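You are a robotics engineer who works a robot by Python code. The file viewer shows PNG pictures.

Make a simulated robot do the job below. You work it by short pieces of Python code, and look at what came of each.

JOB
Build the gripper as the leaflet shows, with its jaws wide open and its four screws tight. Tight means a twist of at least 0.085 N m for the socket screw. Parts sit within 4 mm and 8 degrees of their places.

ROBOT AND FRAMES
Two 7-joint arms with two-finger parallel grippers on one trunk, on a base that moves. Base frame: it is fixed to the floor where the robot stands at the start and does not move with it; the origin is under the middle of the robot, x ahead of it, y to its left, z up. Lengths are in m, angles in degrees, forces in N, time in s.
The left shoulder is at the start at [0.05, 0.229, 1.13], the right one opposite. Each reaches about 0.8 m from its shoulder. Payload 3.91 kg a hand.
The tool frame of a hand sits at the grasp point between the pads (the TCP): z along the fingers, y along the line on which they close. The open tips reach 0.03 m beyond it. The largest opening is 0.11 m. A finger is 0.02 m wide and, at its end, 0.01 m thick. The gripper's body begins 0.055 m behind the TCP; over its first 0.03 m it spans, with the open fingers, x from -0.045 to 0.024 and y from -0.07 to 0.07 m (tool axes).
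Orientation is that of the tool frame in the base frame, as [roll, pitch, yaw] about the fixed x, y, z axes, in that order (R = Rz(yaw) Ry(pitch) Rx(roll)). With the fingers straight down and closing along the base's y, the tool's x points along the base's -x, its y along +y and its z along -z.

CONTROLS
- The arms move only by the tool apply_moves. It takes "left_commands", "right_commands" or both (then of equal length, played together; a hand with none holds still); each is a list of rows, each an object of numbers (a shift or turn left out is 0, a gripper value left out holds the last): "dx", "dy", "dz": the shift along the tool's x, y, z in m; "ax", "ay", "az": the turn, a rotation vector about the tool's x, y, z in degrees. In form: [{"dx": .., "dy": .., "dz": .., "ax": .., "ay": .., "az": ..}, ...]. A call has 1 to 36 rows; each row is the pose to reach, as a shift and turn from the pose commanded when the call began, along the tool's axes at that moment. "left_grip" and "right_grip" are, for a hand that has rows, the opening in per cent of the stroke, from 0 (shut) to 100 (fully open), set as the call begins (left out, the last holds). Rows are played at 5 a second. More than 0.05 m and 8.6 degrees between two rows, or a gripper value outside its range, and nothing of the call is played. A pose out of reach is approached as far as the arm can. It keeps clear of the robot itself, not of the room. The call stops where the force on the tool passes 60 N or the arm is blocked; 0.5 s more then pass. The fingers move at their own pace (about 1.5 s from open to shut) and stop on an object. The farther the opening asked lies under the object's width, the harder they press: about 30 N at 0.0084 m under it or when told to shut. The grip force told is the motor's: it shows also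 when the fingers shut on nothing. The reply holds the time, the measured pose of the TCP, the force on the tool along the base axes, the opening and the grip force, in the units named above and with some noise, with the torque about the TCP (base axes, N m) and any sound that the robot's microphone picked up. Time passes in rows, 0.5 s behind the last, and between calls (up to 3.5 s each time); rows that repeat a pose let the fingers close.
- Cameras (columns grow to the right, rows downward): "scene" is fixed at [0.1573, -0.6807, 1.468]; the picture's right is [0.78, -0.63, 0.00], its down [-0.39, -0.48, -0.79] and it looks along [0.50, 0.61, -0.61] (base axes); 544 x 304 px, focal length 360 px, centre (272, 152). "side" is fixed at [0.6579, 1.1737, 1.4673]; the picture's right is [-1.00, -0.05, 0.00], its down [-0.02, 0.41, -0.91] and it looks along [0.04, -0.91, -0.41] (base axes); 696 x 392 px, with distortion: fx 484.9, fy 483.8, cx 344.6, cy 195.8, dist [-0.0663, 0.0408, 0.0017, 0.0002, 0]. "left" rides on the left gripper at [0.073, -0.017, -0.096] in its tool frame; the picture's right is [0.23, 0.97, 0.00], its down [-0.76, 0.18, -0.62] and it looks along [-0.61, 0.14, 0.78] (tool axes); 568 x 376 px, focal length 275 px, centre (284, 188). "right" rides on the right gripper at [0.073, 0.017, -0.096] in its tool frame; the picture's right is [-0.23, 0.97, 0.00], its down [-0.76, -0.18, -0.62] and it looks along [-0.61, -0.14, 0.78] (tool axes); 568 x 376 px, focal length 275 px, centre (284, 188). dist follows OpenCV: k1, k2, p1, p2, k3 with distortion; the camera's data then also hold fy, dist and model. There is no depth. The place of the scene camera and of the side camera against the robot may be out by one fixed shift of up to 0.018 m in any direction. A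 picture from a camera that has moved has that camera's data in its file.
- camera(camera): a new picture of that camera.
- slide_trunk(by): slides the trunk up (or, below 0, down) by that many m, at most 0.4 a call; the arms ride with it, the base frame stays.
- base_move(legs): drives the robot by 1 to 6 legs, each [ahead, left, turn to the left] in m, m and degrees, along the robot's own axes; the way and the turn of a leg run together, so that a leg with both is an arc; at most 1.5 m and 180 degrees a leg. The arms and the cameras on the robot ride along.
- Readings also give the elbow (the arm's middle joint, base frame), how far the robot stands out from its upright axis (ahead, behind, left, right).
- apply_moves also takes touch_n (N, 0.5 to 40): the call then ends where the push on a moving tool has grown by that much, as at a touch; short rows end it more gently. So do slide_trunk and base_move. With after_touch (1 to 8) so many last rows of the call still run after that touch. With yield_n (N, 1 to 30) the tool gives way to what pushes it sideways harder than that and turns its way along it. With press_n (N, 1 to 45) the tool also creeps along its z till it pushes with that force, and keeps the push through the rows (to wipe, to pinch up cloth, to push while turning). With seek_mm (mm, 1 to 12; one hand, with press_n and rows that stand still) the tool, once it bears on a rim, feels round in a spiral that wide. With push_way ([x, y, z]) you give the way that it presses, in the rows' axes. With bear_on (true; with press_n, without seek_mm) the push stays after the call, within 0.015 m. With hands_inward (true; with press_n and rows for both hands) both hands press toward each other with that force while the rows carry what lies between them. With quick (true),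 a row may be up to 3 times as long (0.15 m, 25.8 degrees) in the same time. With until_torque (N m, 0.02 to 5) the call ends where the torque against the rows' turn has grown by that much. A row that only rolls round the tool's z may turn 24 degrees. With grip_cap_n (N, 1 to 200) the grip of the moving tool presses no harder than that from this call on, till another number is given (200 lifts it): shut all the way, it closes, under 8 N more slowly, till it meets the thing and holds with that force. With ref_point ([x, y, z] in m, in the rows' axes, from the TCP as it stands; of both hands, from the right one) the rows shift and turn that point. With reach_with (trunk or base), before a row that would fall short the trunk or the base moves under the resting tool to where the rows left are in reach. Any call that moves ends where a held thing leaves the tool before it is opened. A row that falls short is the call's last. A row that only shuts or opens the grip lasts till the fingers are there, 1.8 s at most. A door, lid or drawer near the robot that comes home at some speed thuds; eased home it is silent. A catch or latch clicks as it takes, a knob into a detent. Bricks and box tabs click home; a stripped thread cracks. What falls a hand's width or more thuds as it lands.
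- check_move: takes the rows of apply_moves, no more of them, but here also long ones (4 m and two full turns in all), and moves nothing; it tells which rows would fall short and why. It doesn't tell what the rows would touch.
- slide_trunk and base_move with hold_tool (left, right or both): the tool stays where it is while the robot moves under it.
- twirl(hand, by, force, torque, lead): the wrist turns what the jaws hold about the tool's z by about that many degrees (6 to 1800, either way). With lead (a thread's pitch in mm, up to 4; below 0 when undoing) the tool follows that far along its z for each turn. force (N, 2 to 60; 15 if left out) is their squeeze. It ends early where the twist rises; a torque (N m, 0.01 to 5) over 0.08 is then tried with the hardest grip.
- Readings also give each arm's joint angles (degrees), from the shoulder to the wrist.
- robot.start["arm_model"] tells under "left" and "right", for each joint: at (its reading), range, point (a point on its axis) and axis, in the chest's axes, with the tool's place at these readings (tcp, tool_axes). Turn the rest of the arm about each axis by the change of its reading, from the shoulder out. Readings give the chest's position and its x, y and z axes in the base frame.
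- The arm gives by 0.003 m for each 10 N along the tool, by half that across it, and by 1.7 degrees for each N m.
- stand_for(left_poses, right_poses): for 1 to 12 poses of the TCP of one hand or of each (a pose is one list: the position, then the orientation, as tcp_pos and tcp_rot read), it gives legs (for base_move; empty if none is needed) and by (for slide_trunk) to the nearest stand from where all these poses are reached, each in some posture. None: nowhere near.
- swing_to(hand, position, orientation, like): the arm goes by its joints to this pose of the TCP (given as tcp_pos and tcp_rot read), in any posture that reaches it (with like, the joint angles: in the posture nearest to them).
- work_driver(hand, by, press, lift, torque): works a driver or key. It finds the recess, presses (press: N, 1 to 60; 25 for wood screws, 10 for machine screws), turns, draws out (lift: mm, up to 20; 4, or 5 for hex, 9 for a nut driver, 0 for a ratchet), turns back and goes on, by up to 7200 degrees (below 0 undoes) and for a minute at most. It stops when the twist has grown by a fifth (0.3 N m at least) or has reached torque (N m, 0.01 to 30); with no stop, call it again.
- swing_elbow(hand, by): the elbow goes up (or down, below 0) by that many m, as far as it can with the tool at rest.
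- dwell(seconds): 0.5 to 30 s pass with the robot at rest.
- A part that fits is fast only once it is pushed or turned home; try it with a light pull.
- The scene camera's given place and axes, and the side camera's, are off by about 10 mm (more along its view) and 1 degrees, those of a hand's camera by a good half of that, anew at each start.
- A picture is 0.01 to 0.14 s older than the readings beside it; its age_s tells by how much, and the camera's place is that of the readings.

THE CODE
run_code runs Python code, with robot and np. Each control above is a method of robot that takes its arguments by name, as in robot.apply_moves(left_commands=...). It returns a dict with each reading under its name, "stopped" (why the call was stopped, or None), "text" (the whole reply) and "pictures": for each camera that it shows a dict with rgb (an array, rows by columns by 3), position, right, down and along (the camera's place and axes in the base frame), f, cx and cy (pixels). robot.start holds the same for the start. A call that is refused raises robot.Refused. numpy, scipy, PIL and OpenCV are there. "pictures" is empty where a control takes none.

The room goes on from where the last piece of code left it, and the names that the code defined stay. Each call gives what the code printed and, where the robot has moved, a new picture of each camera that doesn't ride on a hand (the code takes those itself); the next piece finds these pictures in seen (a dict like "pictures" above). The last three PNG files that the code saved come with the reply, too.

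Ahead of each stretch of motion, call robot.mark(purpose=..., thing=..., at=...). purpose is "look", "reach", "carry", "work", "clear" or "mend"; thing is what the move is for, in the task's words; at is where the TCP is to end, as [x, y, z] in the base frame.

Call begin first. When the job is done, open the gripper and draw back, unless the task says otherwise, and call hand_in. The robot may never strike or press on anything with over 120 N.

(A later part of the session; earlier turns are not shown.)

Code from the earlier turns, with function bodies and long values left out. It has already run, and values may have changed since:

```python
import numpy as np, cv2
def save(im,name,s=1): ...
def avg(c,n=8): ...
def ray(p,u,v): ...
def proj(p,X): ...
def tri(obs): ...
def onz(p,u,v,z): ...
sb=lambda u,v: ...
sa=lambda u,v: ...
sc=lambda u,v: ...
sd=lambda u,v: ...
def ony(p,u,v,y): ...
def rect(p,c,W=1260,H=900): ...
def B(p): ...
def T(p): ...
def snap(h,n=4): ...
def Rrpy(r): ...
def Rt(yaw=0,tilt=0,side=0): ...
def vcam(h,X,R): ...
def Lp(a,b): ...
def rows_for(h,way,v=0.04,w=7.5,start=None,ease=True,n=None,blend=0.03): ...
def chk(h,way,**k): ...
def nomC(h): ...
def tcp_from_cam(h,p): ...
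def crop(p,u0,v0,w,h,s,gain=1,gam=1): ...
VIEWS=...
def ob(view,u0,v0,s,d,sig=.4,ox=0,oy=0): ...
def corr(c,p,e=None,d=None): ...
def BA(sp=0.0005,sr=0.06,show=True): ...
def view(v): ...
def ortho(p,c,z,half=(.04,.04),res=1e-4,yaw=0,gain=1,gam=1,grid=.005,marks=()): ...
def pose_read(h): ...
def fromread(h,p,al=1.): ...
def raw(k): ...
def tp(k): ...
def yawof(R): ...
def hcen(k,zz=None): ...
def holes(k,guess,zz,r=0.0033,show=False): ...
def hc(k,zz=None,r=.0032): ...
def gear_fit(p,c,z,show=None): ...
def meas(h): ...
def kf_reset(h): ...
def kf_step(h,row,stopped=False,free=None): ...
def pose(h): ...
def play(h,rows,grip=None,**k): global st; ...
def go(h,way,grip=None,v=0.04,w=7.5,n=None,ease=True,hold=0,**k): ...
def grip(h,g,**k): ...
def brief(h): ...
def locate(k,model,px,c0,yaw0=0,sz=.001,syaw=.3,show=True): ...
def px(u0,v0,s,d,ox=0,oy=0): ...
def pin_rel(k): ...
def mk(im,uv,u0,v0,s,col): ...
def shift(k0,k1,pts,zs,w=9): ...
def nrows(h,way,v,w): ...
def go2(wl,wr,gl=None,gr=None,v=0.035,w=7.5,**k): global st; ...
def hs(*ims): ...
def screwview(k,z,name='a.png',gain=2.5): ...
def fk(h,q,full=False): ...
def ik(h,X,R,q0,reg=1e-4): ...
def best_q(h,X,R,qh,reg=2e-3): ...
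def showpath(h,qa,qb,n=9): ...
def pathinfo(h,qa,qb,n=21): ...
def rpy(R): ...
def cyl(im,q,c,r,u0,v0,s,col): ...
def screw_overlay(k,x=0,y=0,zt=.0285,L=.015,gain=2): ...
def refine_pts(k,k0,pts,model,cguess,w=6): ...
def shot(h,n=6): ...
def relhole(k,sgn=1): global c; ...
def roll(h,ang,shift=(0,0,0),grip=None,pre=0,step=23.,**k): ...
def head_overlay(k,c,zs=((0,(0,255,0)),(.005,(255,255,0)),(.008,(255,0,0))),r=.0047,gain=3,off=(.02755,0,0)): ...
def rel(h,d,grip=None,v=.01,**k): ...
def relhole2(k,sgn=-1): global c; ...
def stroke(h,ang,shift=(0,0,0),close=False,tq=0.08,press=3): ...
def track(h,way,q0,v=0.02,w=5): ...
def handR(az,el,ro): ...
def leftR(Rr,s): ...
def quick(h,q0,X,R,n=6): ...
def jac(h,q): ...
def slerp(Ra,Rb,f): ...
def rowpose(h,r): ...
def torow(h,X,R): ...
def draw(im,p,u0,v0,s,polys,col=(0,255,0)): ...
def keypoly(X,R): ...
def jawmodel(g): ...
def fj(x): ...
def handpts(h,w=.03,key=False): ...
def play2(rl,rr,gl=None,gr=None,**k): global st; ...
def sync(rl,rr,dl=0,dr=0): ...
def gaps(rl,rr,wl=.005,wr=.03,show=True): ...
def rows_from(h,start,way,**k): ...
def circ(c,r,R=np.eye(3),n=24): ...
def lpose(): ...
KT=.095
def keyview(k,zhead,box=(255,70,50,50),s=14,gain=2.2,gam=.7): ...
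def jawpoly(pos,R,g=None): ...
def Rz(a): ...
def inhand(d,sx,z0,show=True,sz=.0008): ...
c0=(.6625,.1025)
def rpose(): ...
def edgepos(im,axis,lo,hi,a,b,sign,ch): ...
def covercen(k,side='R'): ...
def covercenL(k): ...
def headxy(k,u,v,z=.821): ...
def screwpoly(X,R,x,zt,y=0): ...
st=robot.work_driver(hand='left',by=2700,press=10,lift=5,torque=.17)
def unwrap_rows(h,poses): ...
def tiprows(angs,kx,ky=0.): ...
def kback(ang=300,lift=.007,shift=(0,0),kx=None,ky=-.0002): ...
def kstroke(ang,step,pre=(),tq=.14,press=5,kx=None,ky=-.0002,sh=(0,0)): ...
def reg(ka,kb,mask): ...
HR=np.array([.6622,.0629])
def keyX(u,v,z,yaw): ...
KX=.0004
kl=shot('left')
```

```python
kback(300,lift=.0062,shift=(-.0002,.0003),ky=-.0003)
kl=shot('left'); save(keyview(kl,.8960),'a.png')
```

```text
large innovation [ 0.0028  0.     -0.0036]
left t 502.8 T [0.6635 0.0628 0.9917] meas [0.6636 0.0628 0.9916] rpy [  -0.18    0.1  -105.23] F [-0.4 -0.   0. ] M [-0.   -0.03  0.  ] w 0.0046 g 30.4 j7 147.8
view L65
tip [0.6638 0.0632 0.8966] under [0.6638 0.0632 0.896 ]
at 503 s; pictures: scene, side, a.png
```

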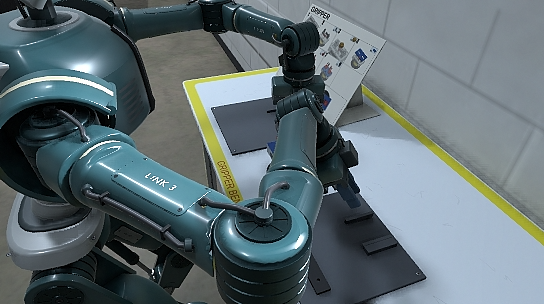

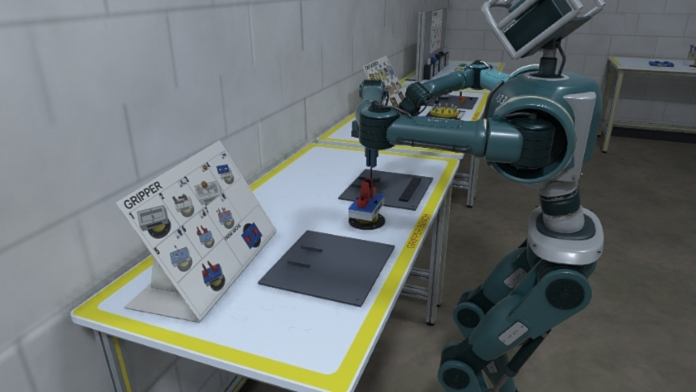

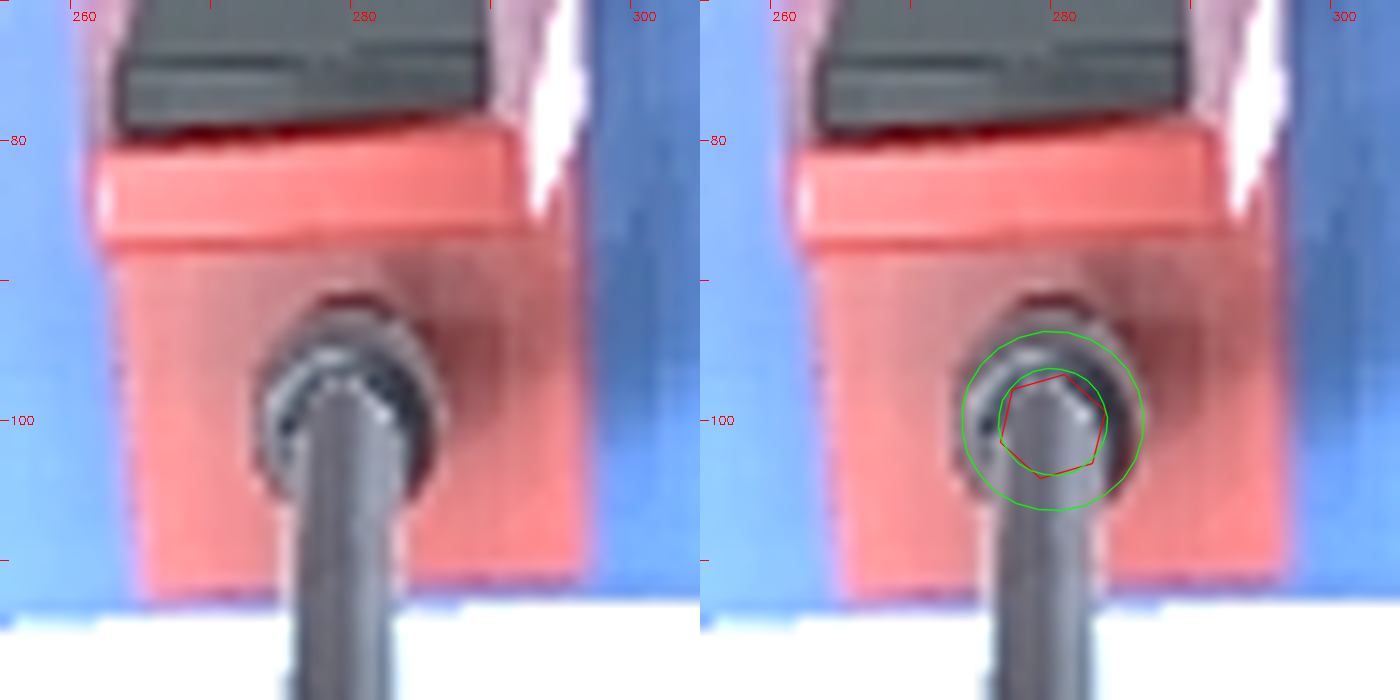

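```python
kstroke(300,18,pre=(0,0,2,6,12,20),tq=.14,press=5,ky=-.0003)
kl=shot('left'); a=keyview(kl,meas('left')[0][2]-KT+.0023); zb=meas('left')[0][2]
if not st['stopped']:
    kback(300,lift=.0075,ky=-.0003)
    kl=shot('left'); save(np.vstack([a,keyview(kl,zb-KT+.0023)]),'a.png')
```

```text
left t 507.7 T [0.6617 0.064  0.991 ] meas [0.6617 0.064  0.991 ] rpy [ -0.04   0.02 -45.17] F [-0.3  1.3  5.6] M [ 0.08  0.08 -0.02] w 0.0046 g 30.1 j7 -152.1
rolled 299.9
view L66
tip [0.6614 0.0643 0.896 ] under [0.6614 0.0643 0.8983]
left t 511.2 T [0.6627 0.0631 0.9963] meas [0.663 0.063 0.996] rpy [   0.02    0.03 -105.11] F [-0.3 -0.2 -0.9] M [-0.02  0.02 -0.03] w 0.0046 g 30.2 j7 148.2
view L67
tip [0.6633 0.0635 0.901 ] under [0.6633 0.0635 0.8983]
at 511 s; pictures: scene, side, a.png
```

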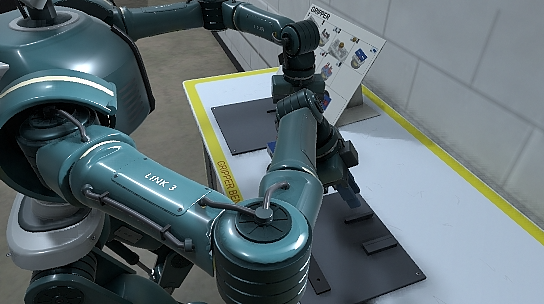

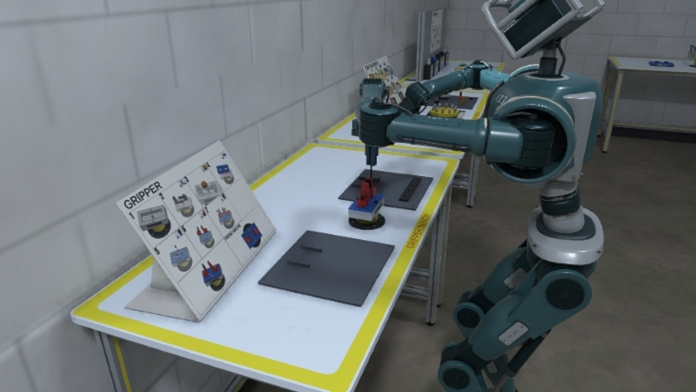

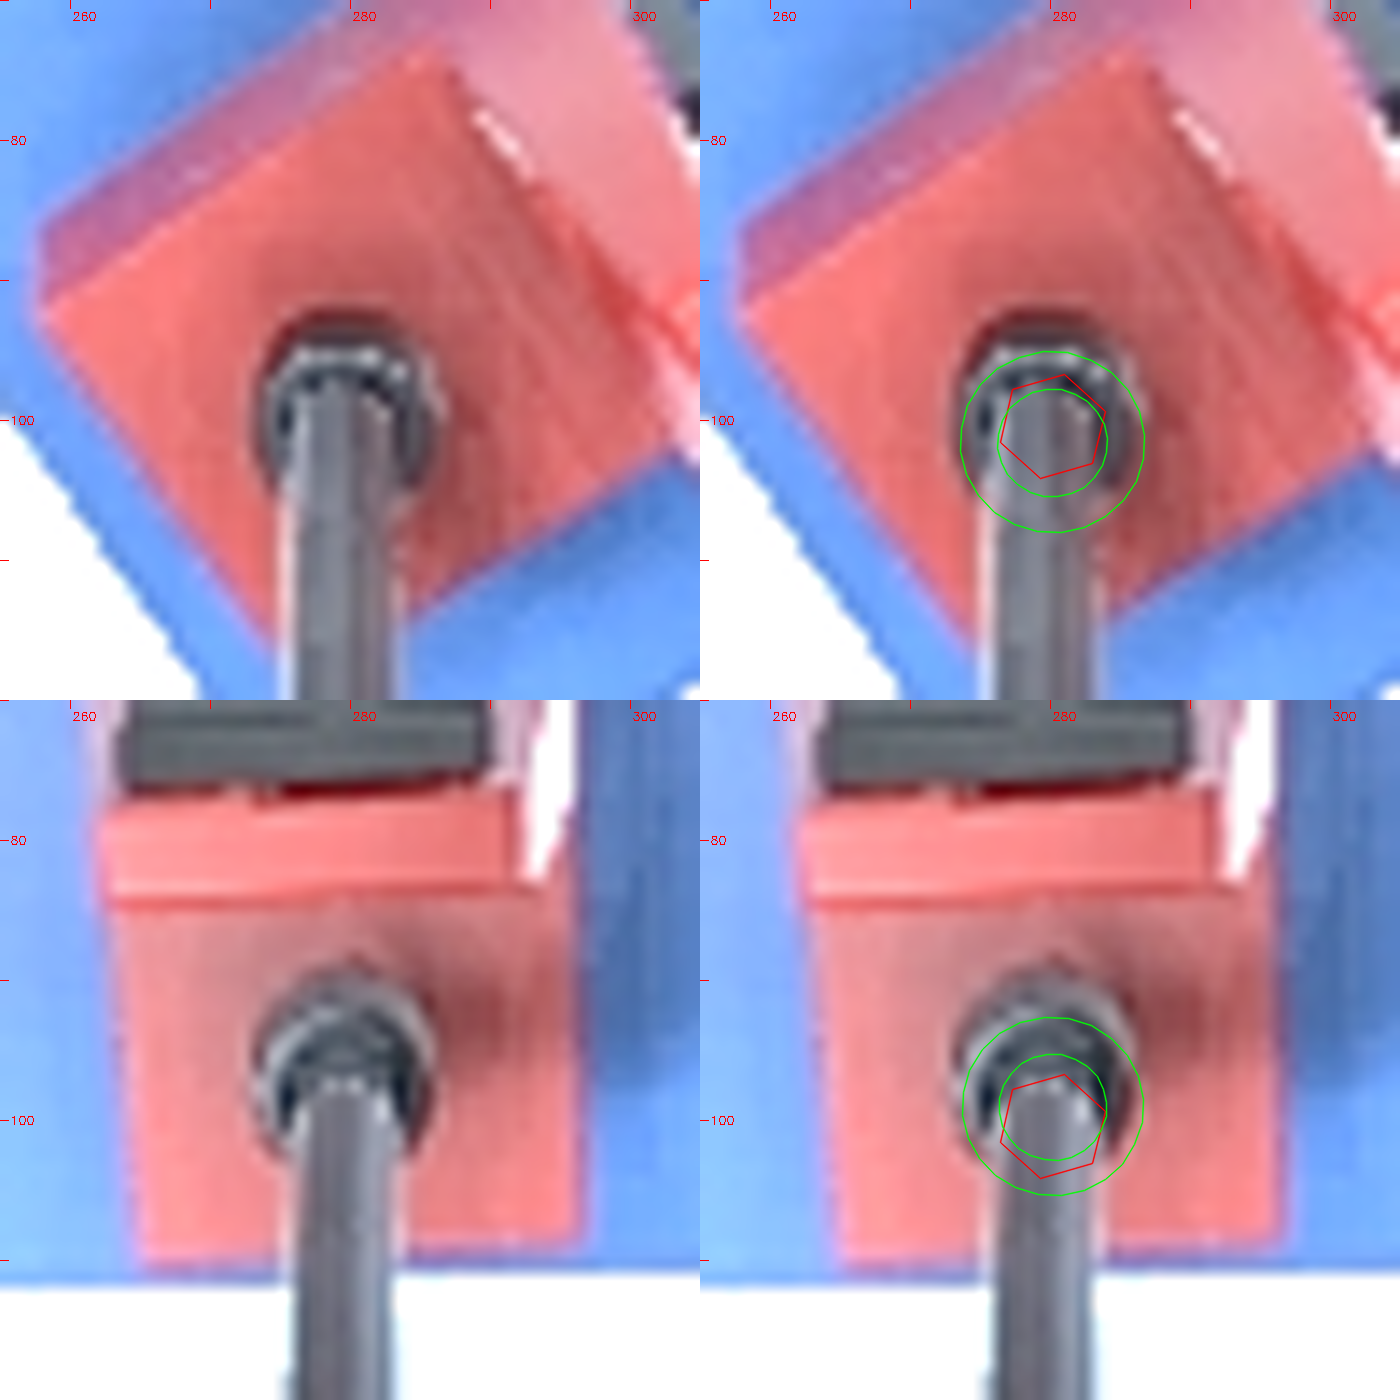

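```python
kstroke(66,4,pre=(0,0,0,2),sh=(.0003,0),tq=.14,press=6,ky=-.0003)
kl=shot('left'); save(keyview(kl,meas('left')[0][2]-KT+.0023),'a.png')
```

```text
left t 515.5 T [0.6621 0.0624 0.9907] meas [0.6621 0.0624 0.9906] rpy [  -0.21    0.14 -170.94] F [ 0.8 -0.1  6. ] M [-0.02 -0.08  0.02] w 0.0046 g 30.5 j7 82.4
rolled 65.79999999999998
view L68
tip [0.6627 0.0628 0.8956] under [0.6627 0.0628 0.8979]
at 516 s; pictures: scene, side, a.png
```

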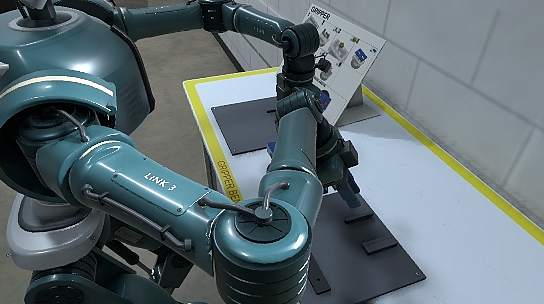

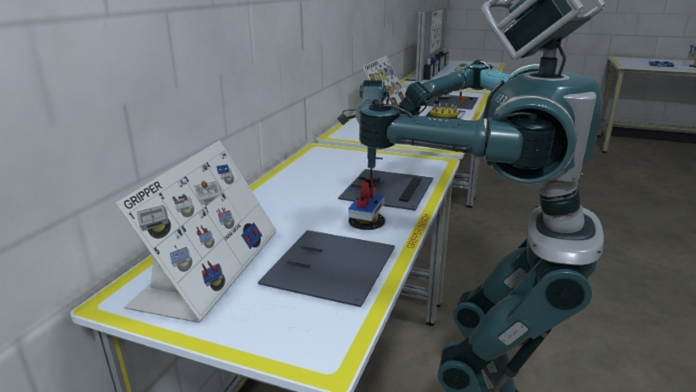

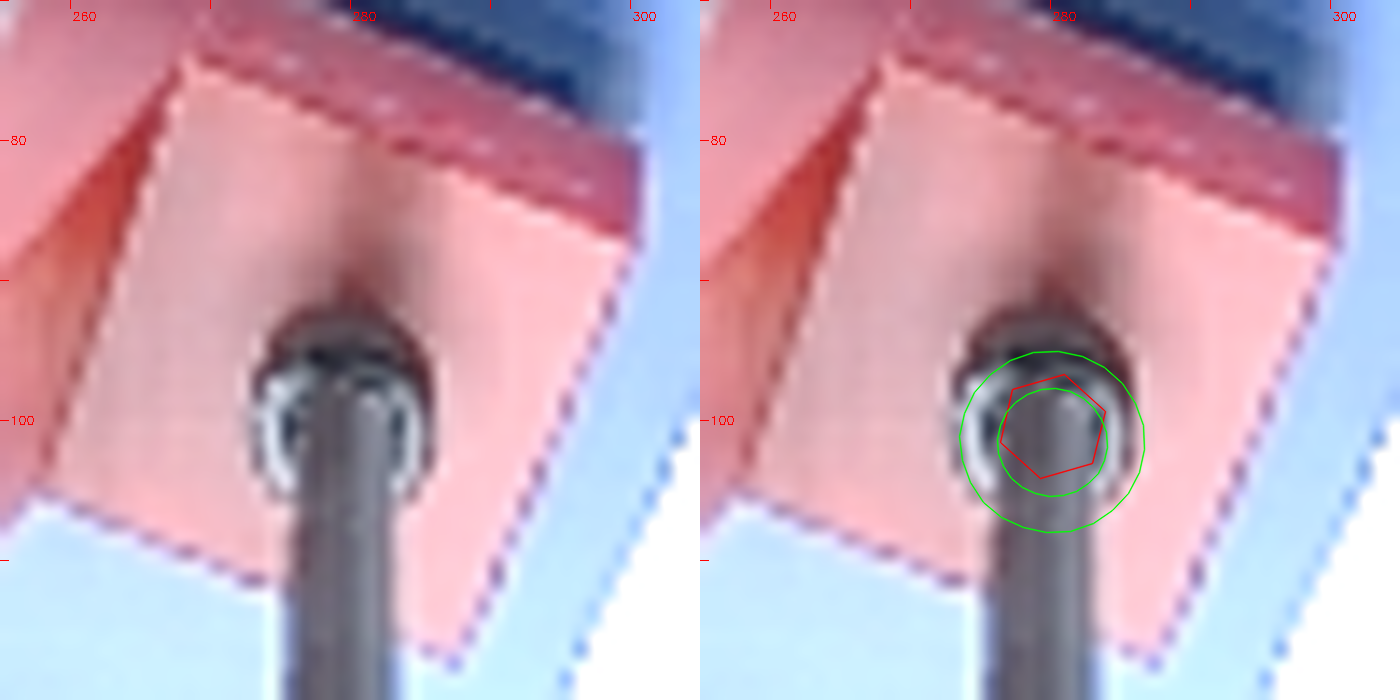

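```python
kstroke(70,3.2,pre=(0,0,0),tq=.14,press=1.5,ky=-.0003)
kl=shot('left'); save(keyview(kl,meas('left')[0][2]-KT+.0023),'a.png')
```

```text
left t 520.9 T [0.6608 0.0641 0.9881] meas [0.6608 0.0641 0.9881] rpy [ -0.28   0.1  118.63] F [-0.9 -0.6  2.7] M [-0.01 -0.03  0.06] w 0.0046 g 30.1 j7 12.2
rolled 70.2
view L69
tip [0.6615 0.0639 0.8931] under [0.6615 0.0639 0.8954]
at 521 s; pictures: scene, side, a.png
```

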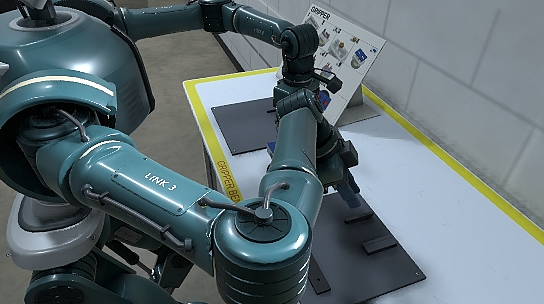

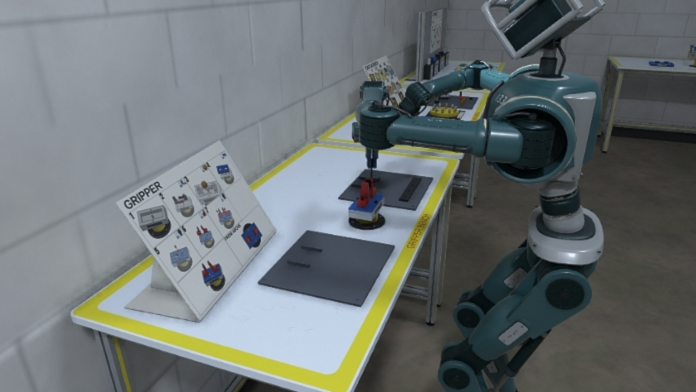

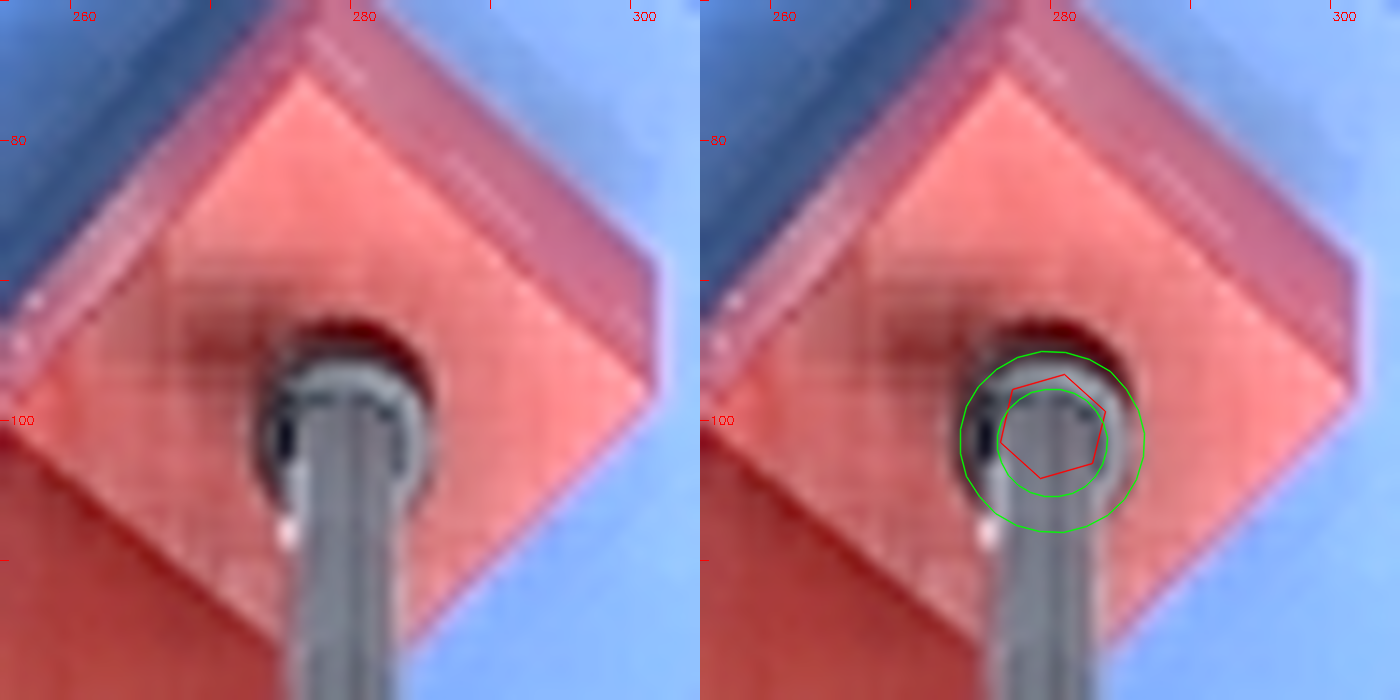

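```python
def kback(ang=303,lift=.0075,shift=(0,0),kx=None,ky=-.0003):
    X,R=pose('left'); d=R.T@B([shift[0],shift[1],0]); n=int(np.ceil(ang/23.4))
    rows=[dict(dz=-lift*.6),dict(dz=-lift),dict(dz=-lift)]
    for i,r in enumerate(tiprows([-ang*(i+1)/n for i in range(n)],KX if kx is None else kx,ky)):
        f=min(1,(i+1)/4); rows.append(dict(dx=r['dx']+float(d[0])*f,dy=r['dy']+float(d[1])*f,dz=-lift,az=r['az']))
    play('left',rows); kf_reset('left')
kstroke(164,16,tq=.14,press=4,ky=-.0003)
zb=meas('left')[0][2]; kl=shot('left'); a=keyview(kl,zb-KT+.003)
if not st['stopped']:
    kback()
    kl=shot('left'); save(np.vstack([a,keyview(kl,zb-KT+.003)]),'a.png')
```

```text
left t 523.6 T [0.6627 0.0637 0.9872] meas [0.6627 0.0637 0.9872] rpy [ -0.1   -0.15 -45.34] F [-0.9  0.5  2.3] M [-0.04 -0.04 -0.01] w 0.0046 g 29.8 j7 -152.1
rolled 164.29999999999998
view L70
tip [0.6625 0.0637 0.8922] under [0.6625 0.0637 0.8952]
left t 527.5 T [0.6627 0.0632 0.9937] meas [0.6627 0.0631 0.9935] rpy [   0.05   -0.04 -102.19] F [-0.9 -0.7  0.3] M [ 0.01 -0.01  0.02] w 0.0046 g 29.7 j7 151.2
view L71
tip [0.6629 0.0639 0.8985] under [0.6629 0.0639 0.8952]
at 527 s; pictures: scene, side, a.png
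```

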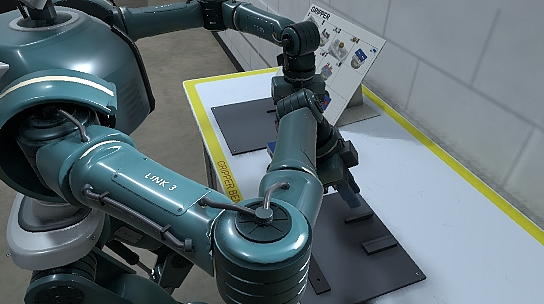

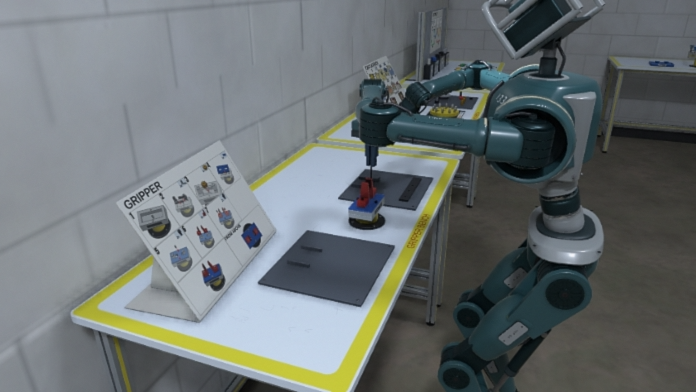

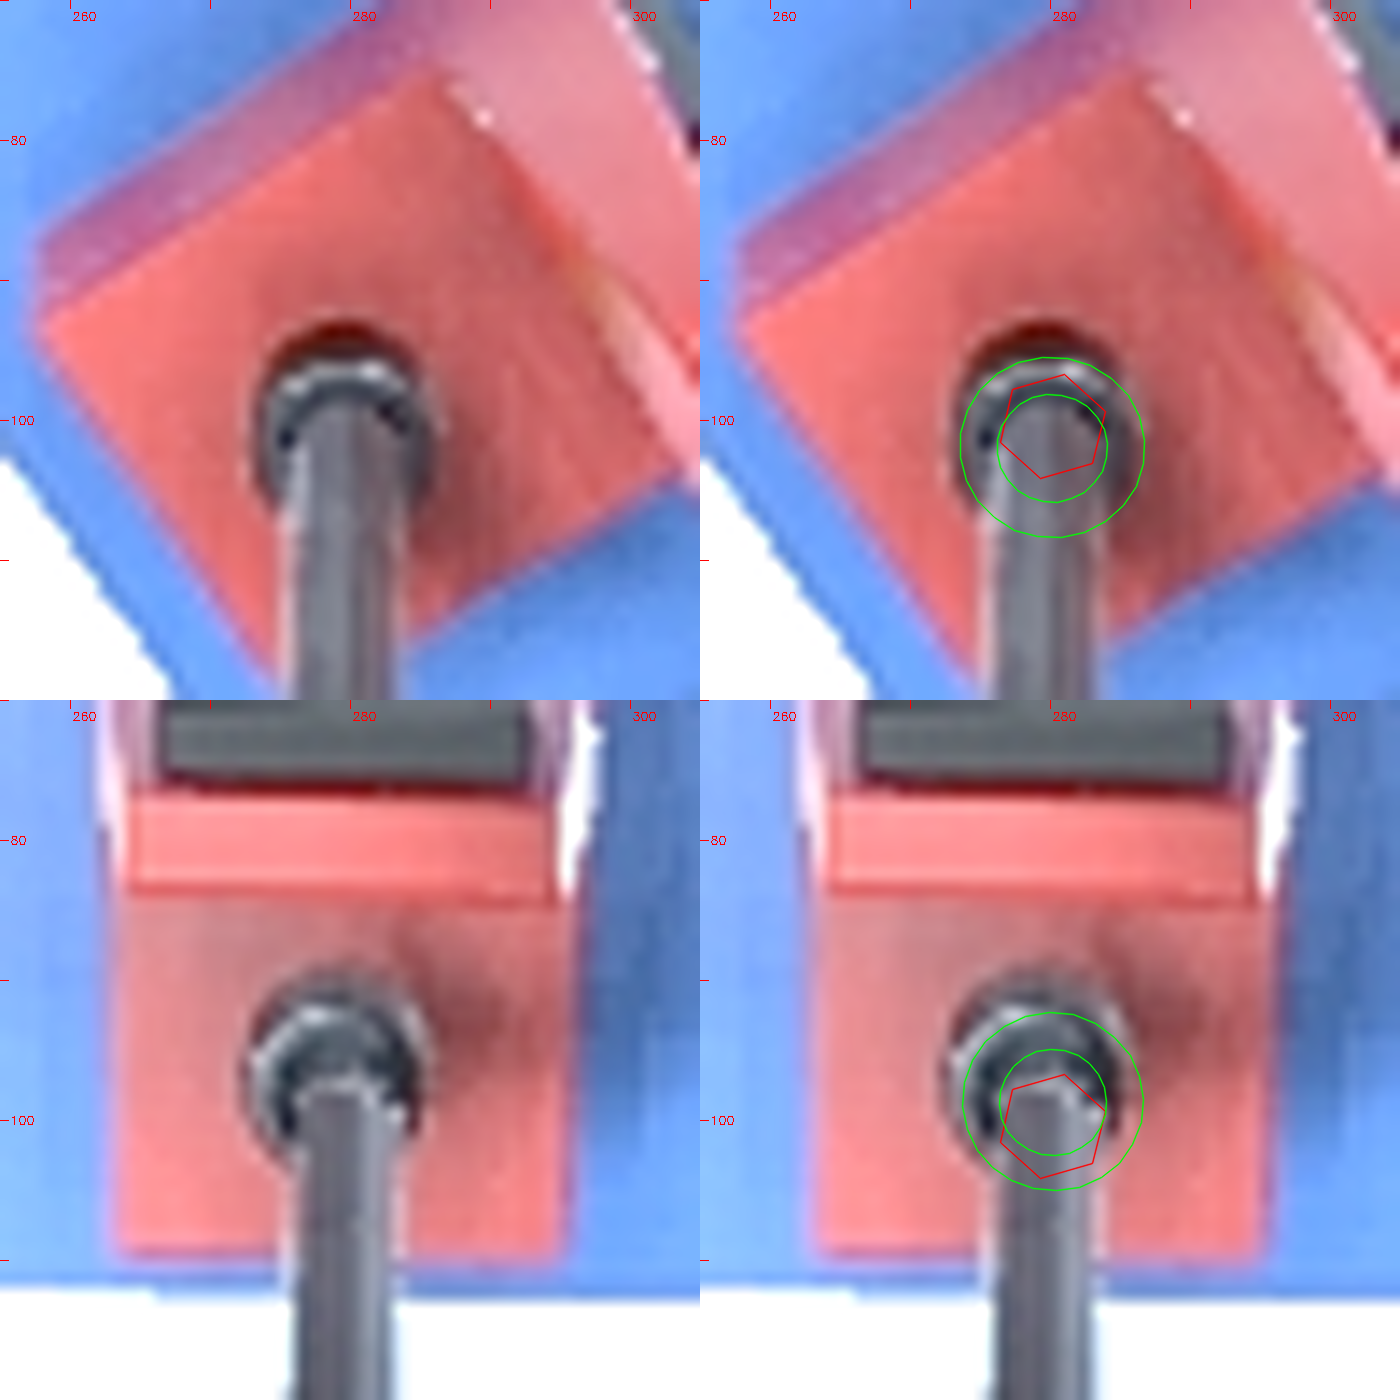

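```python
kstroke(303,16,pre=(0,0,0,0,1,3,7,13),sh=(.0008,-.0005),tq=.14,press=3.5,ky=-.0003)
zb0=zb; zb=meas('left')[0][2]; kl=shot('left'); a=keyview(kl,zb-KT+.003); print(zb0,zb)
if not st['stopped'] and zb<zb0+.0005:
    kback()
    kl=shot('left'); a=np.vstack([a,keyview(kl,zb-KT+.003)])
save(a,'a.png')
```

```text
left t 533.4 T [0.662  0.0638 0.9863] meas [0.662  0.0638 0.9862] rpy [  0.22  -0.15 -45.38] F [-0.3 -2.6  2.4] M [-0.09 -0.04  0.01] w 0.0046 g 30.1 j7 -152.0
rolled 303.2
view L72
tip [0.6621 0.0642 0.8912] under [0.6621 0.0642 0.8942]
0.9871510484025964 0.9862227731862125
left t 537.2 T [0.6616 0.0641 0.9926] meas [0.6616 0.0643 0.9924] rpy [   0.15    0.16 -102.4 ] F [ 0.1  0.7 -0.7] M [-0.02 -0.01 -0.01] w 0.0046 g 30.2 j7 150.9
view L73
tip [0.6617 0.0651 0.8974] under [0.6617 0.0651 0.8942]
at 537 s; pictures: scene, side, a.png
```

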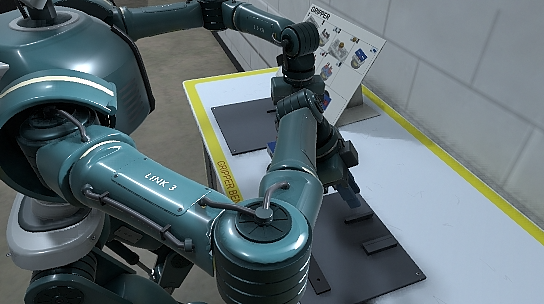

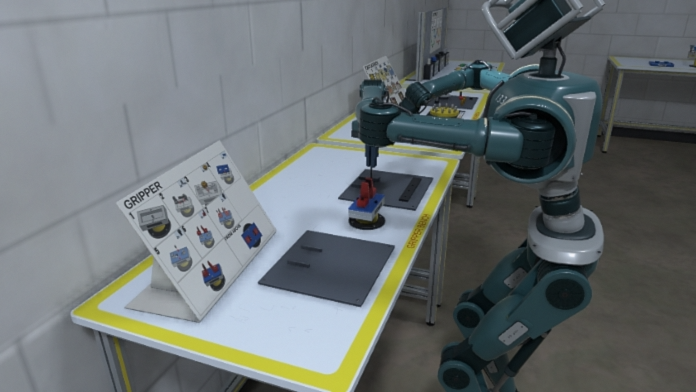

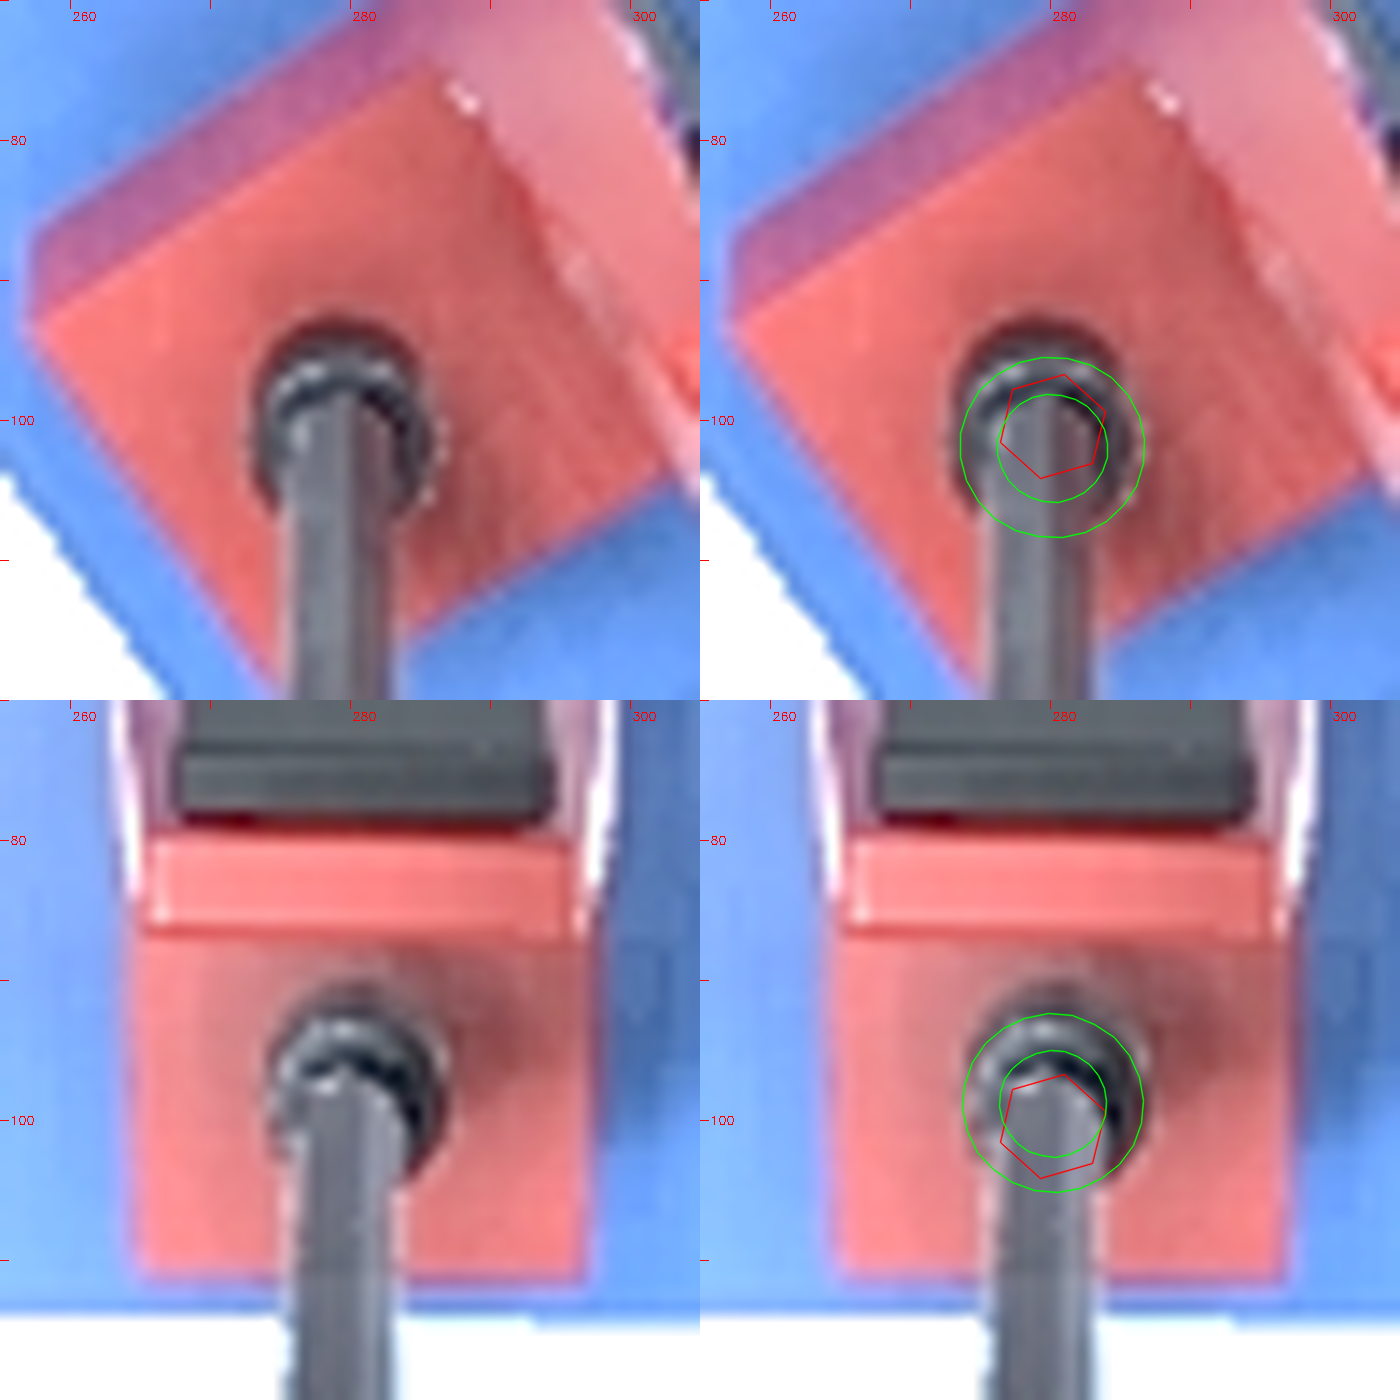

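```python
kstroke(303,11,pre=(0,0,0,0,1,3,7,13),sh=(-.0003,.0004),tq=.15,press=3.5,ky=-.0003)
zb0=zb; zb=meas('left')[0][2]; kl=shot('left'); a=keyview(kl,zb-KT+.003); print(zb0,zb)
if not st['stopped'] and zb<zb0+.0005:
    kback()
    kl=shot('left'); a=np.vstack([a,keyview(kl,zb-KT+.003)])
save(a,'a.png')
```

```text
left t 544.6 T [0.6625 0.064  0.9858] meas [0.6625 0.064  0.9857] rpy [  0.18  -0.06 -45.29] F [ 0.3 -0.1  1.8] M [-0.03 -0.02  0.03] w 0.0046 g 30.3 j7 -152.0
rolled 302.9
view L74
tip [0.6625 0.0644 0.8907] under [0.6625 0.0644 0.8937]
0.9862227731862125 0.9857338978839942
left t 548.3 T [0.6625 0.0628 0.9916] meas [0.6626 0.0626 0.9913] rpy [   0.11    0.1  -102.28] F [ 0.2 -0.3  0.9] M [ 0.   -0.01 -0.03] w 0.0046 g 30.2 j7 150.9
view L75
tip [0.6628 0.0631 0.8963] under [0.6628 0.0631 0.8937]
at 548 s; pictures: scene, side, a.png
```

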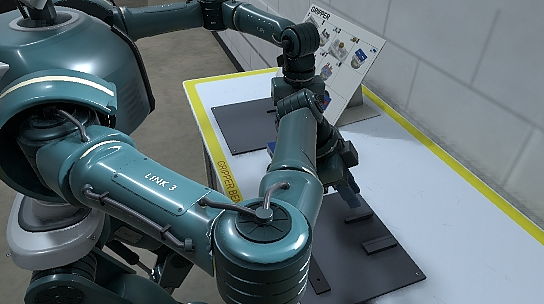

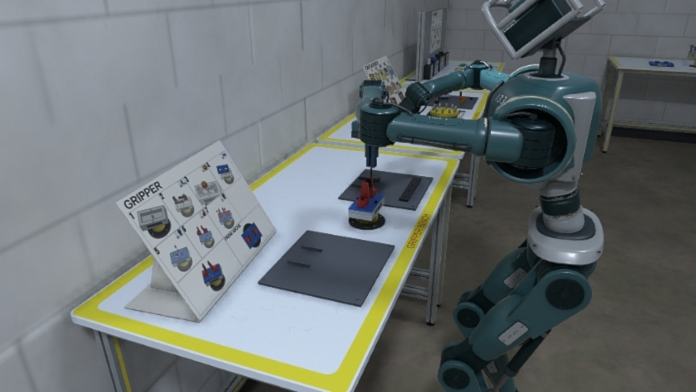

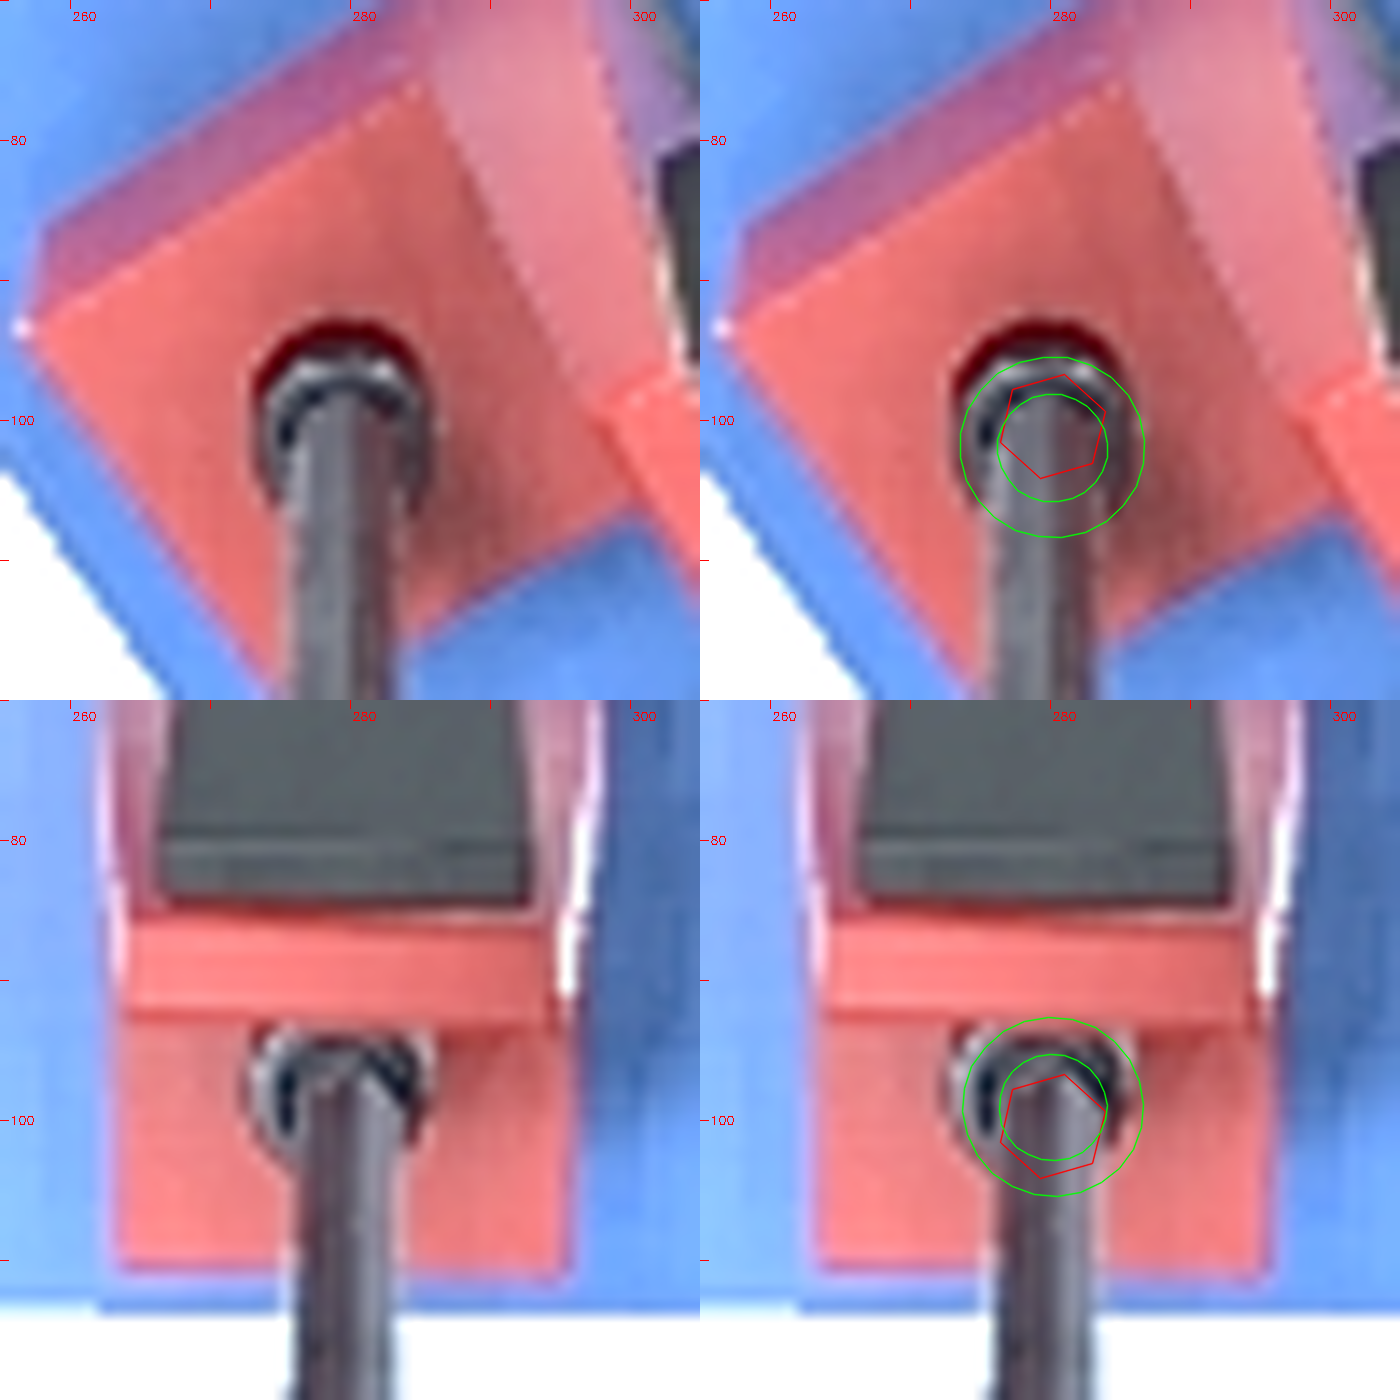

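```python
kstroke(181,6,pre=(0,0,0,0,1,3,7,13),sh=(.0004,-.0003),tq=.15,press=4,ky=-.0003)
if not st['stopped'] and meas('left')[0][2]<zb+.0007: kstroke(120,6,tq=.15,press=4,ky=-.0003)
kl=shot('left'); save(keyview(kl,meas('left')[0][2]-KT+.003),'a.png')
```

```text
left t 556.4 T [0.6609 0.0649 0.9861] meas [0.6609 0.0649 0.9861] rpy [ -0.03   0.2  163.02] F [-0.6  0.6  0.6] M [ 0.03 -0.03  0.04] w 0.0046 g 29.8 j7 56.7
   ['stopped in row 23 (left hand): the torque grew by the amount asked; the commanded pose is now the measured one']
rolled 94.2
view L76
tip [0.6616 0.0648 0.8911] under [0.6616 0.0648 0.8941]
at 556 s; pictures: scene, side, a.png
```

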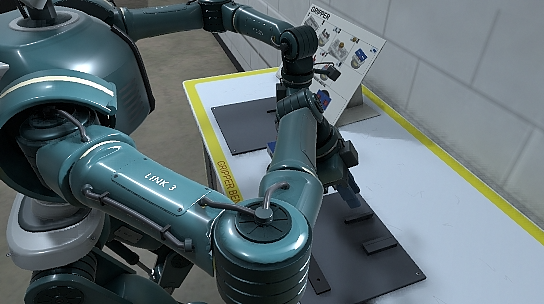

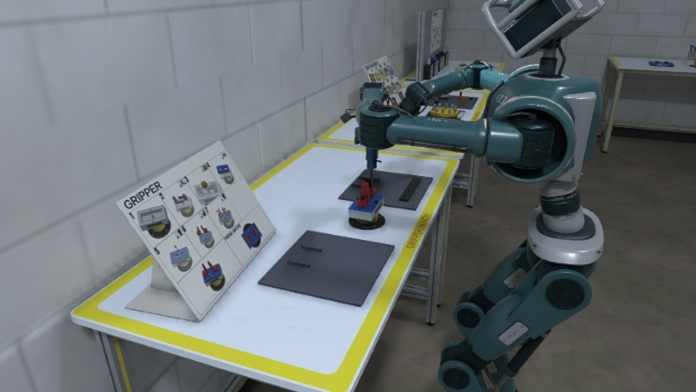

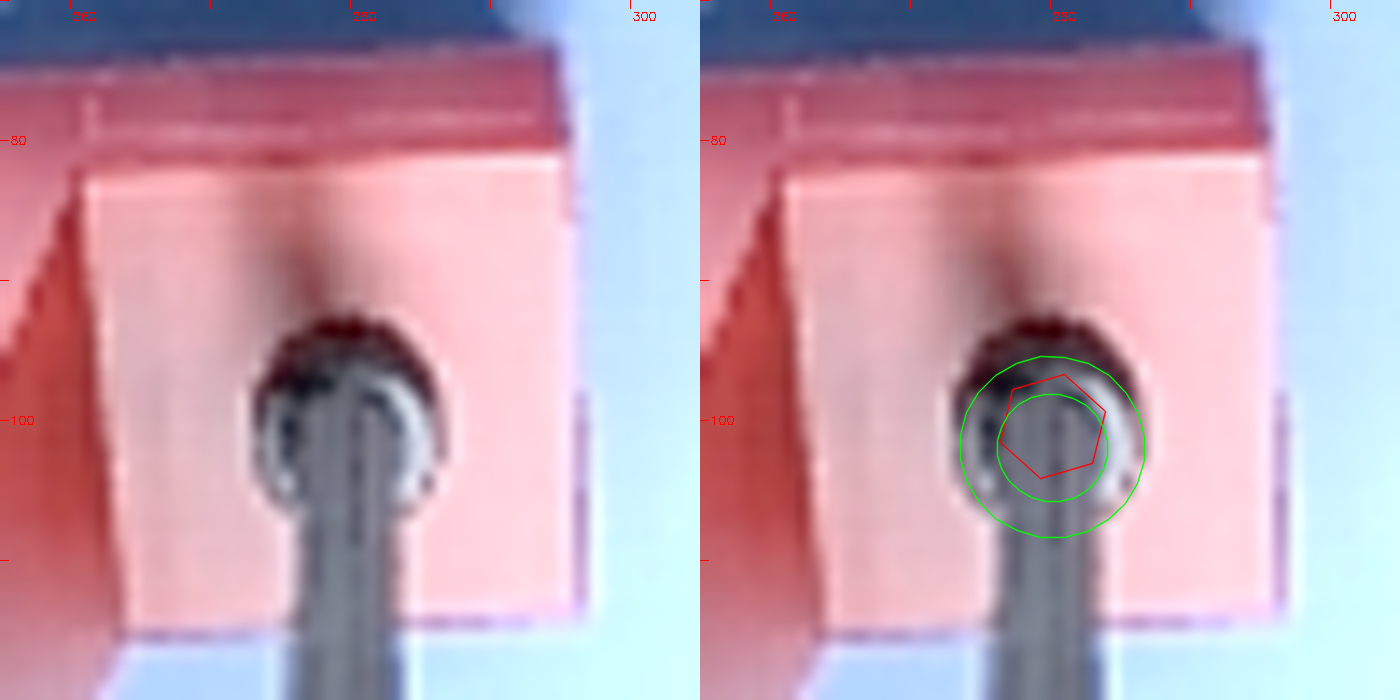

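```python
kstroke(24,1.2,tq=.14,press=5,ky=-.0003)
print([l for l in st['text'].split('\n') if 'left_' in l or 'sound' in l])
kl=shot('left',10); p=raw(kl); save(VIEWS[kl][1]['rgb'],'a.png',2)
save(ortho(p,c0,.8637,half=(.042,.072),res=1.2e-4,gain=1.5,gam=.8),'b.png')
save(crop(p,100,30,230,130,6,gain=1.5),'c.png')
```

```text
left t 558.5 T [0.6602 0.0644 0.9866] meas [0.6602 0.0643 0.9866] rpy [ -0.1    0.28 158.02] F [ 0.4 -0.3  0.5] M [0.01 0.03 0.16] w 0.0046 g 29.9 j7 51.7
   ['stopped in row 5 (left hand): the torque grew by the amount asked; the commanded pose is now the measured one']
rolled 5.0
['left_tcp_pos: [0.6477, -0.1449, 0.9868]', 'left_tcp_rot: [-179.9, -0.3, -40.2]', 'left_wrist_force: [0.3, -0.4, 0.5]', 'left_ft_torque: [0.02, 0.02, 0.16]', 'left_width: 0.0046', 'left_gripper_force: 29.9', 'left_joint angles: [91.4, 8.5, -88.7, 81.9, -89.1, 91.6, 51.7]', 'left_elbow: [0.637, 0.1551, 1.1661]']
view L77
at 558 s; pictures: scene, side, a.png, b.png, c.png
```

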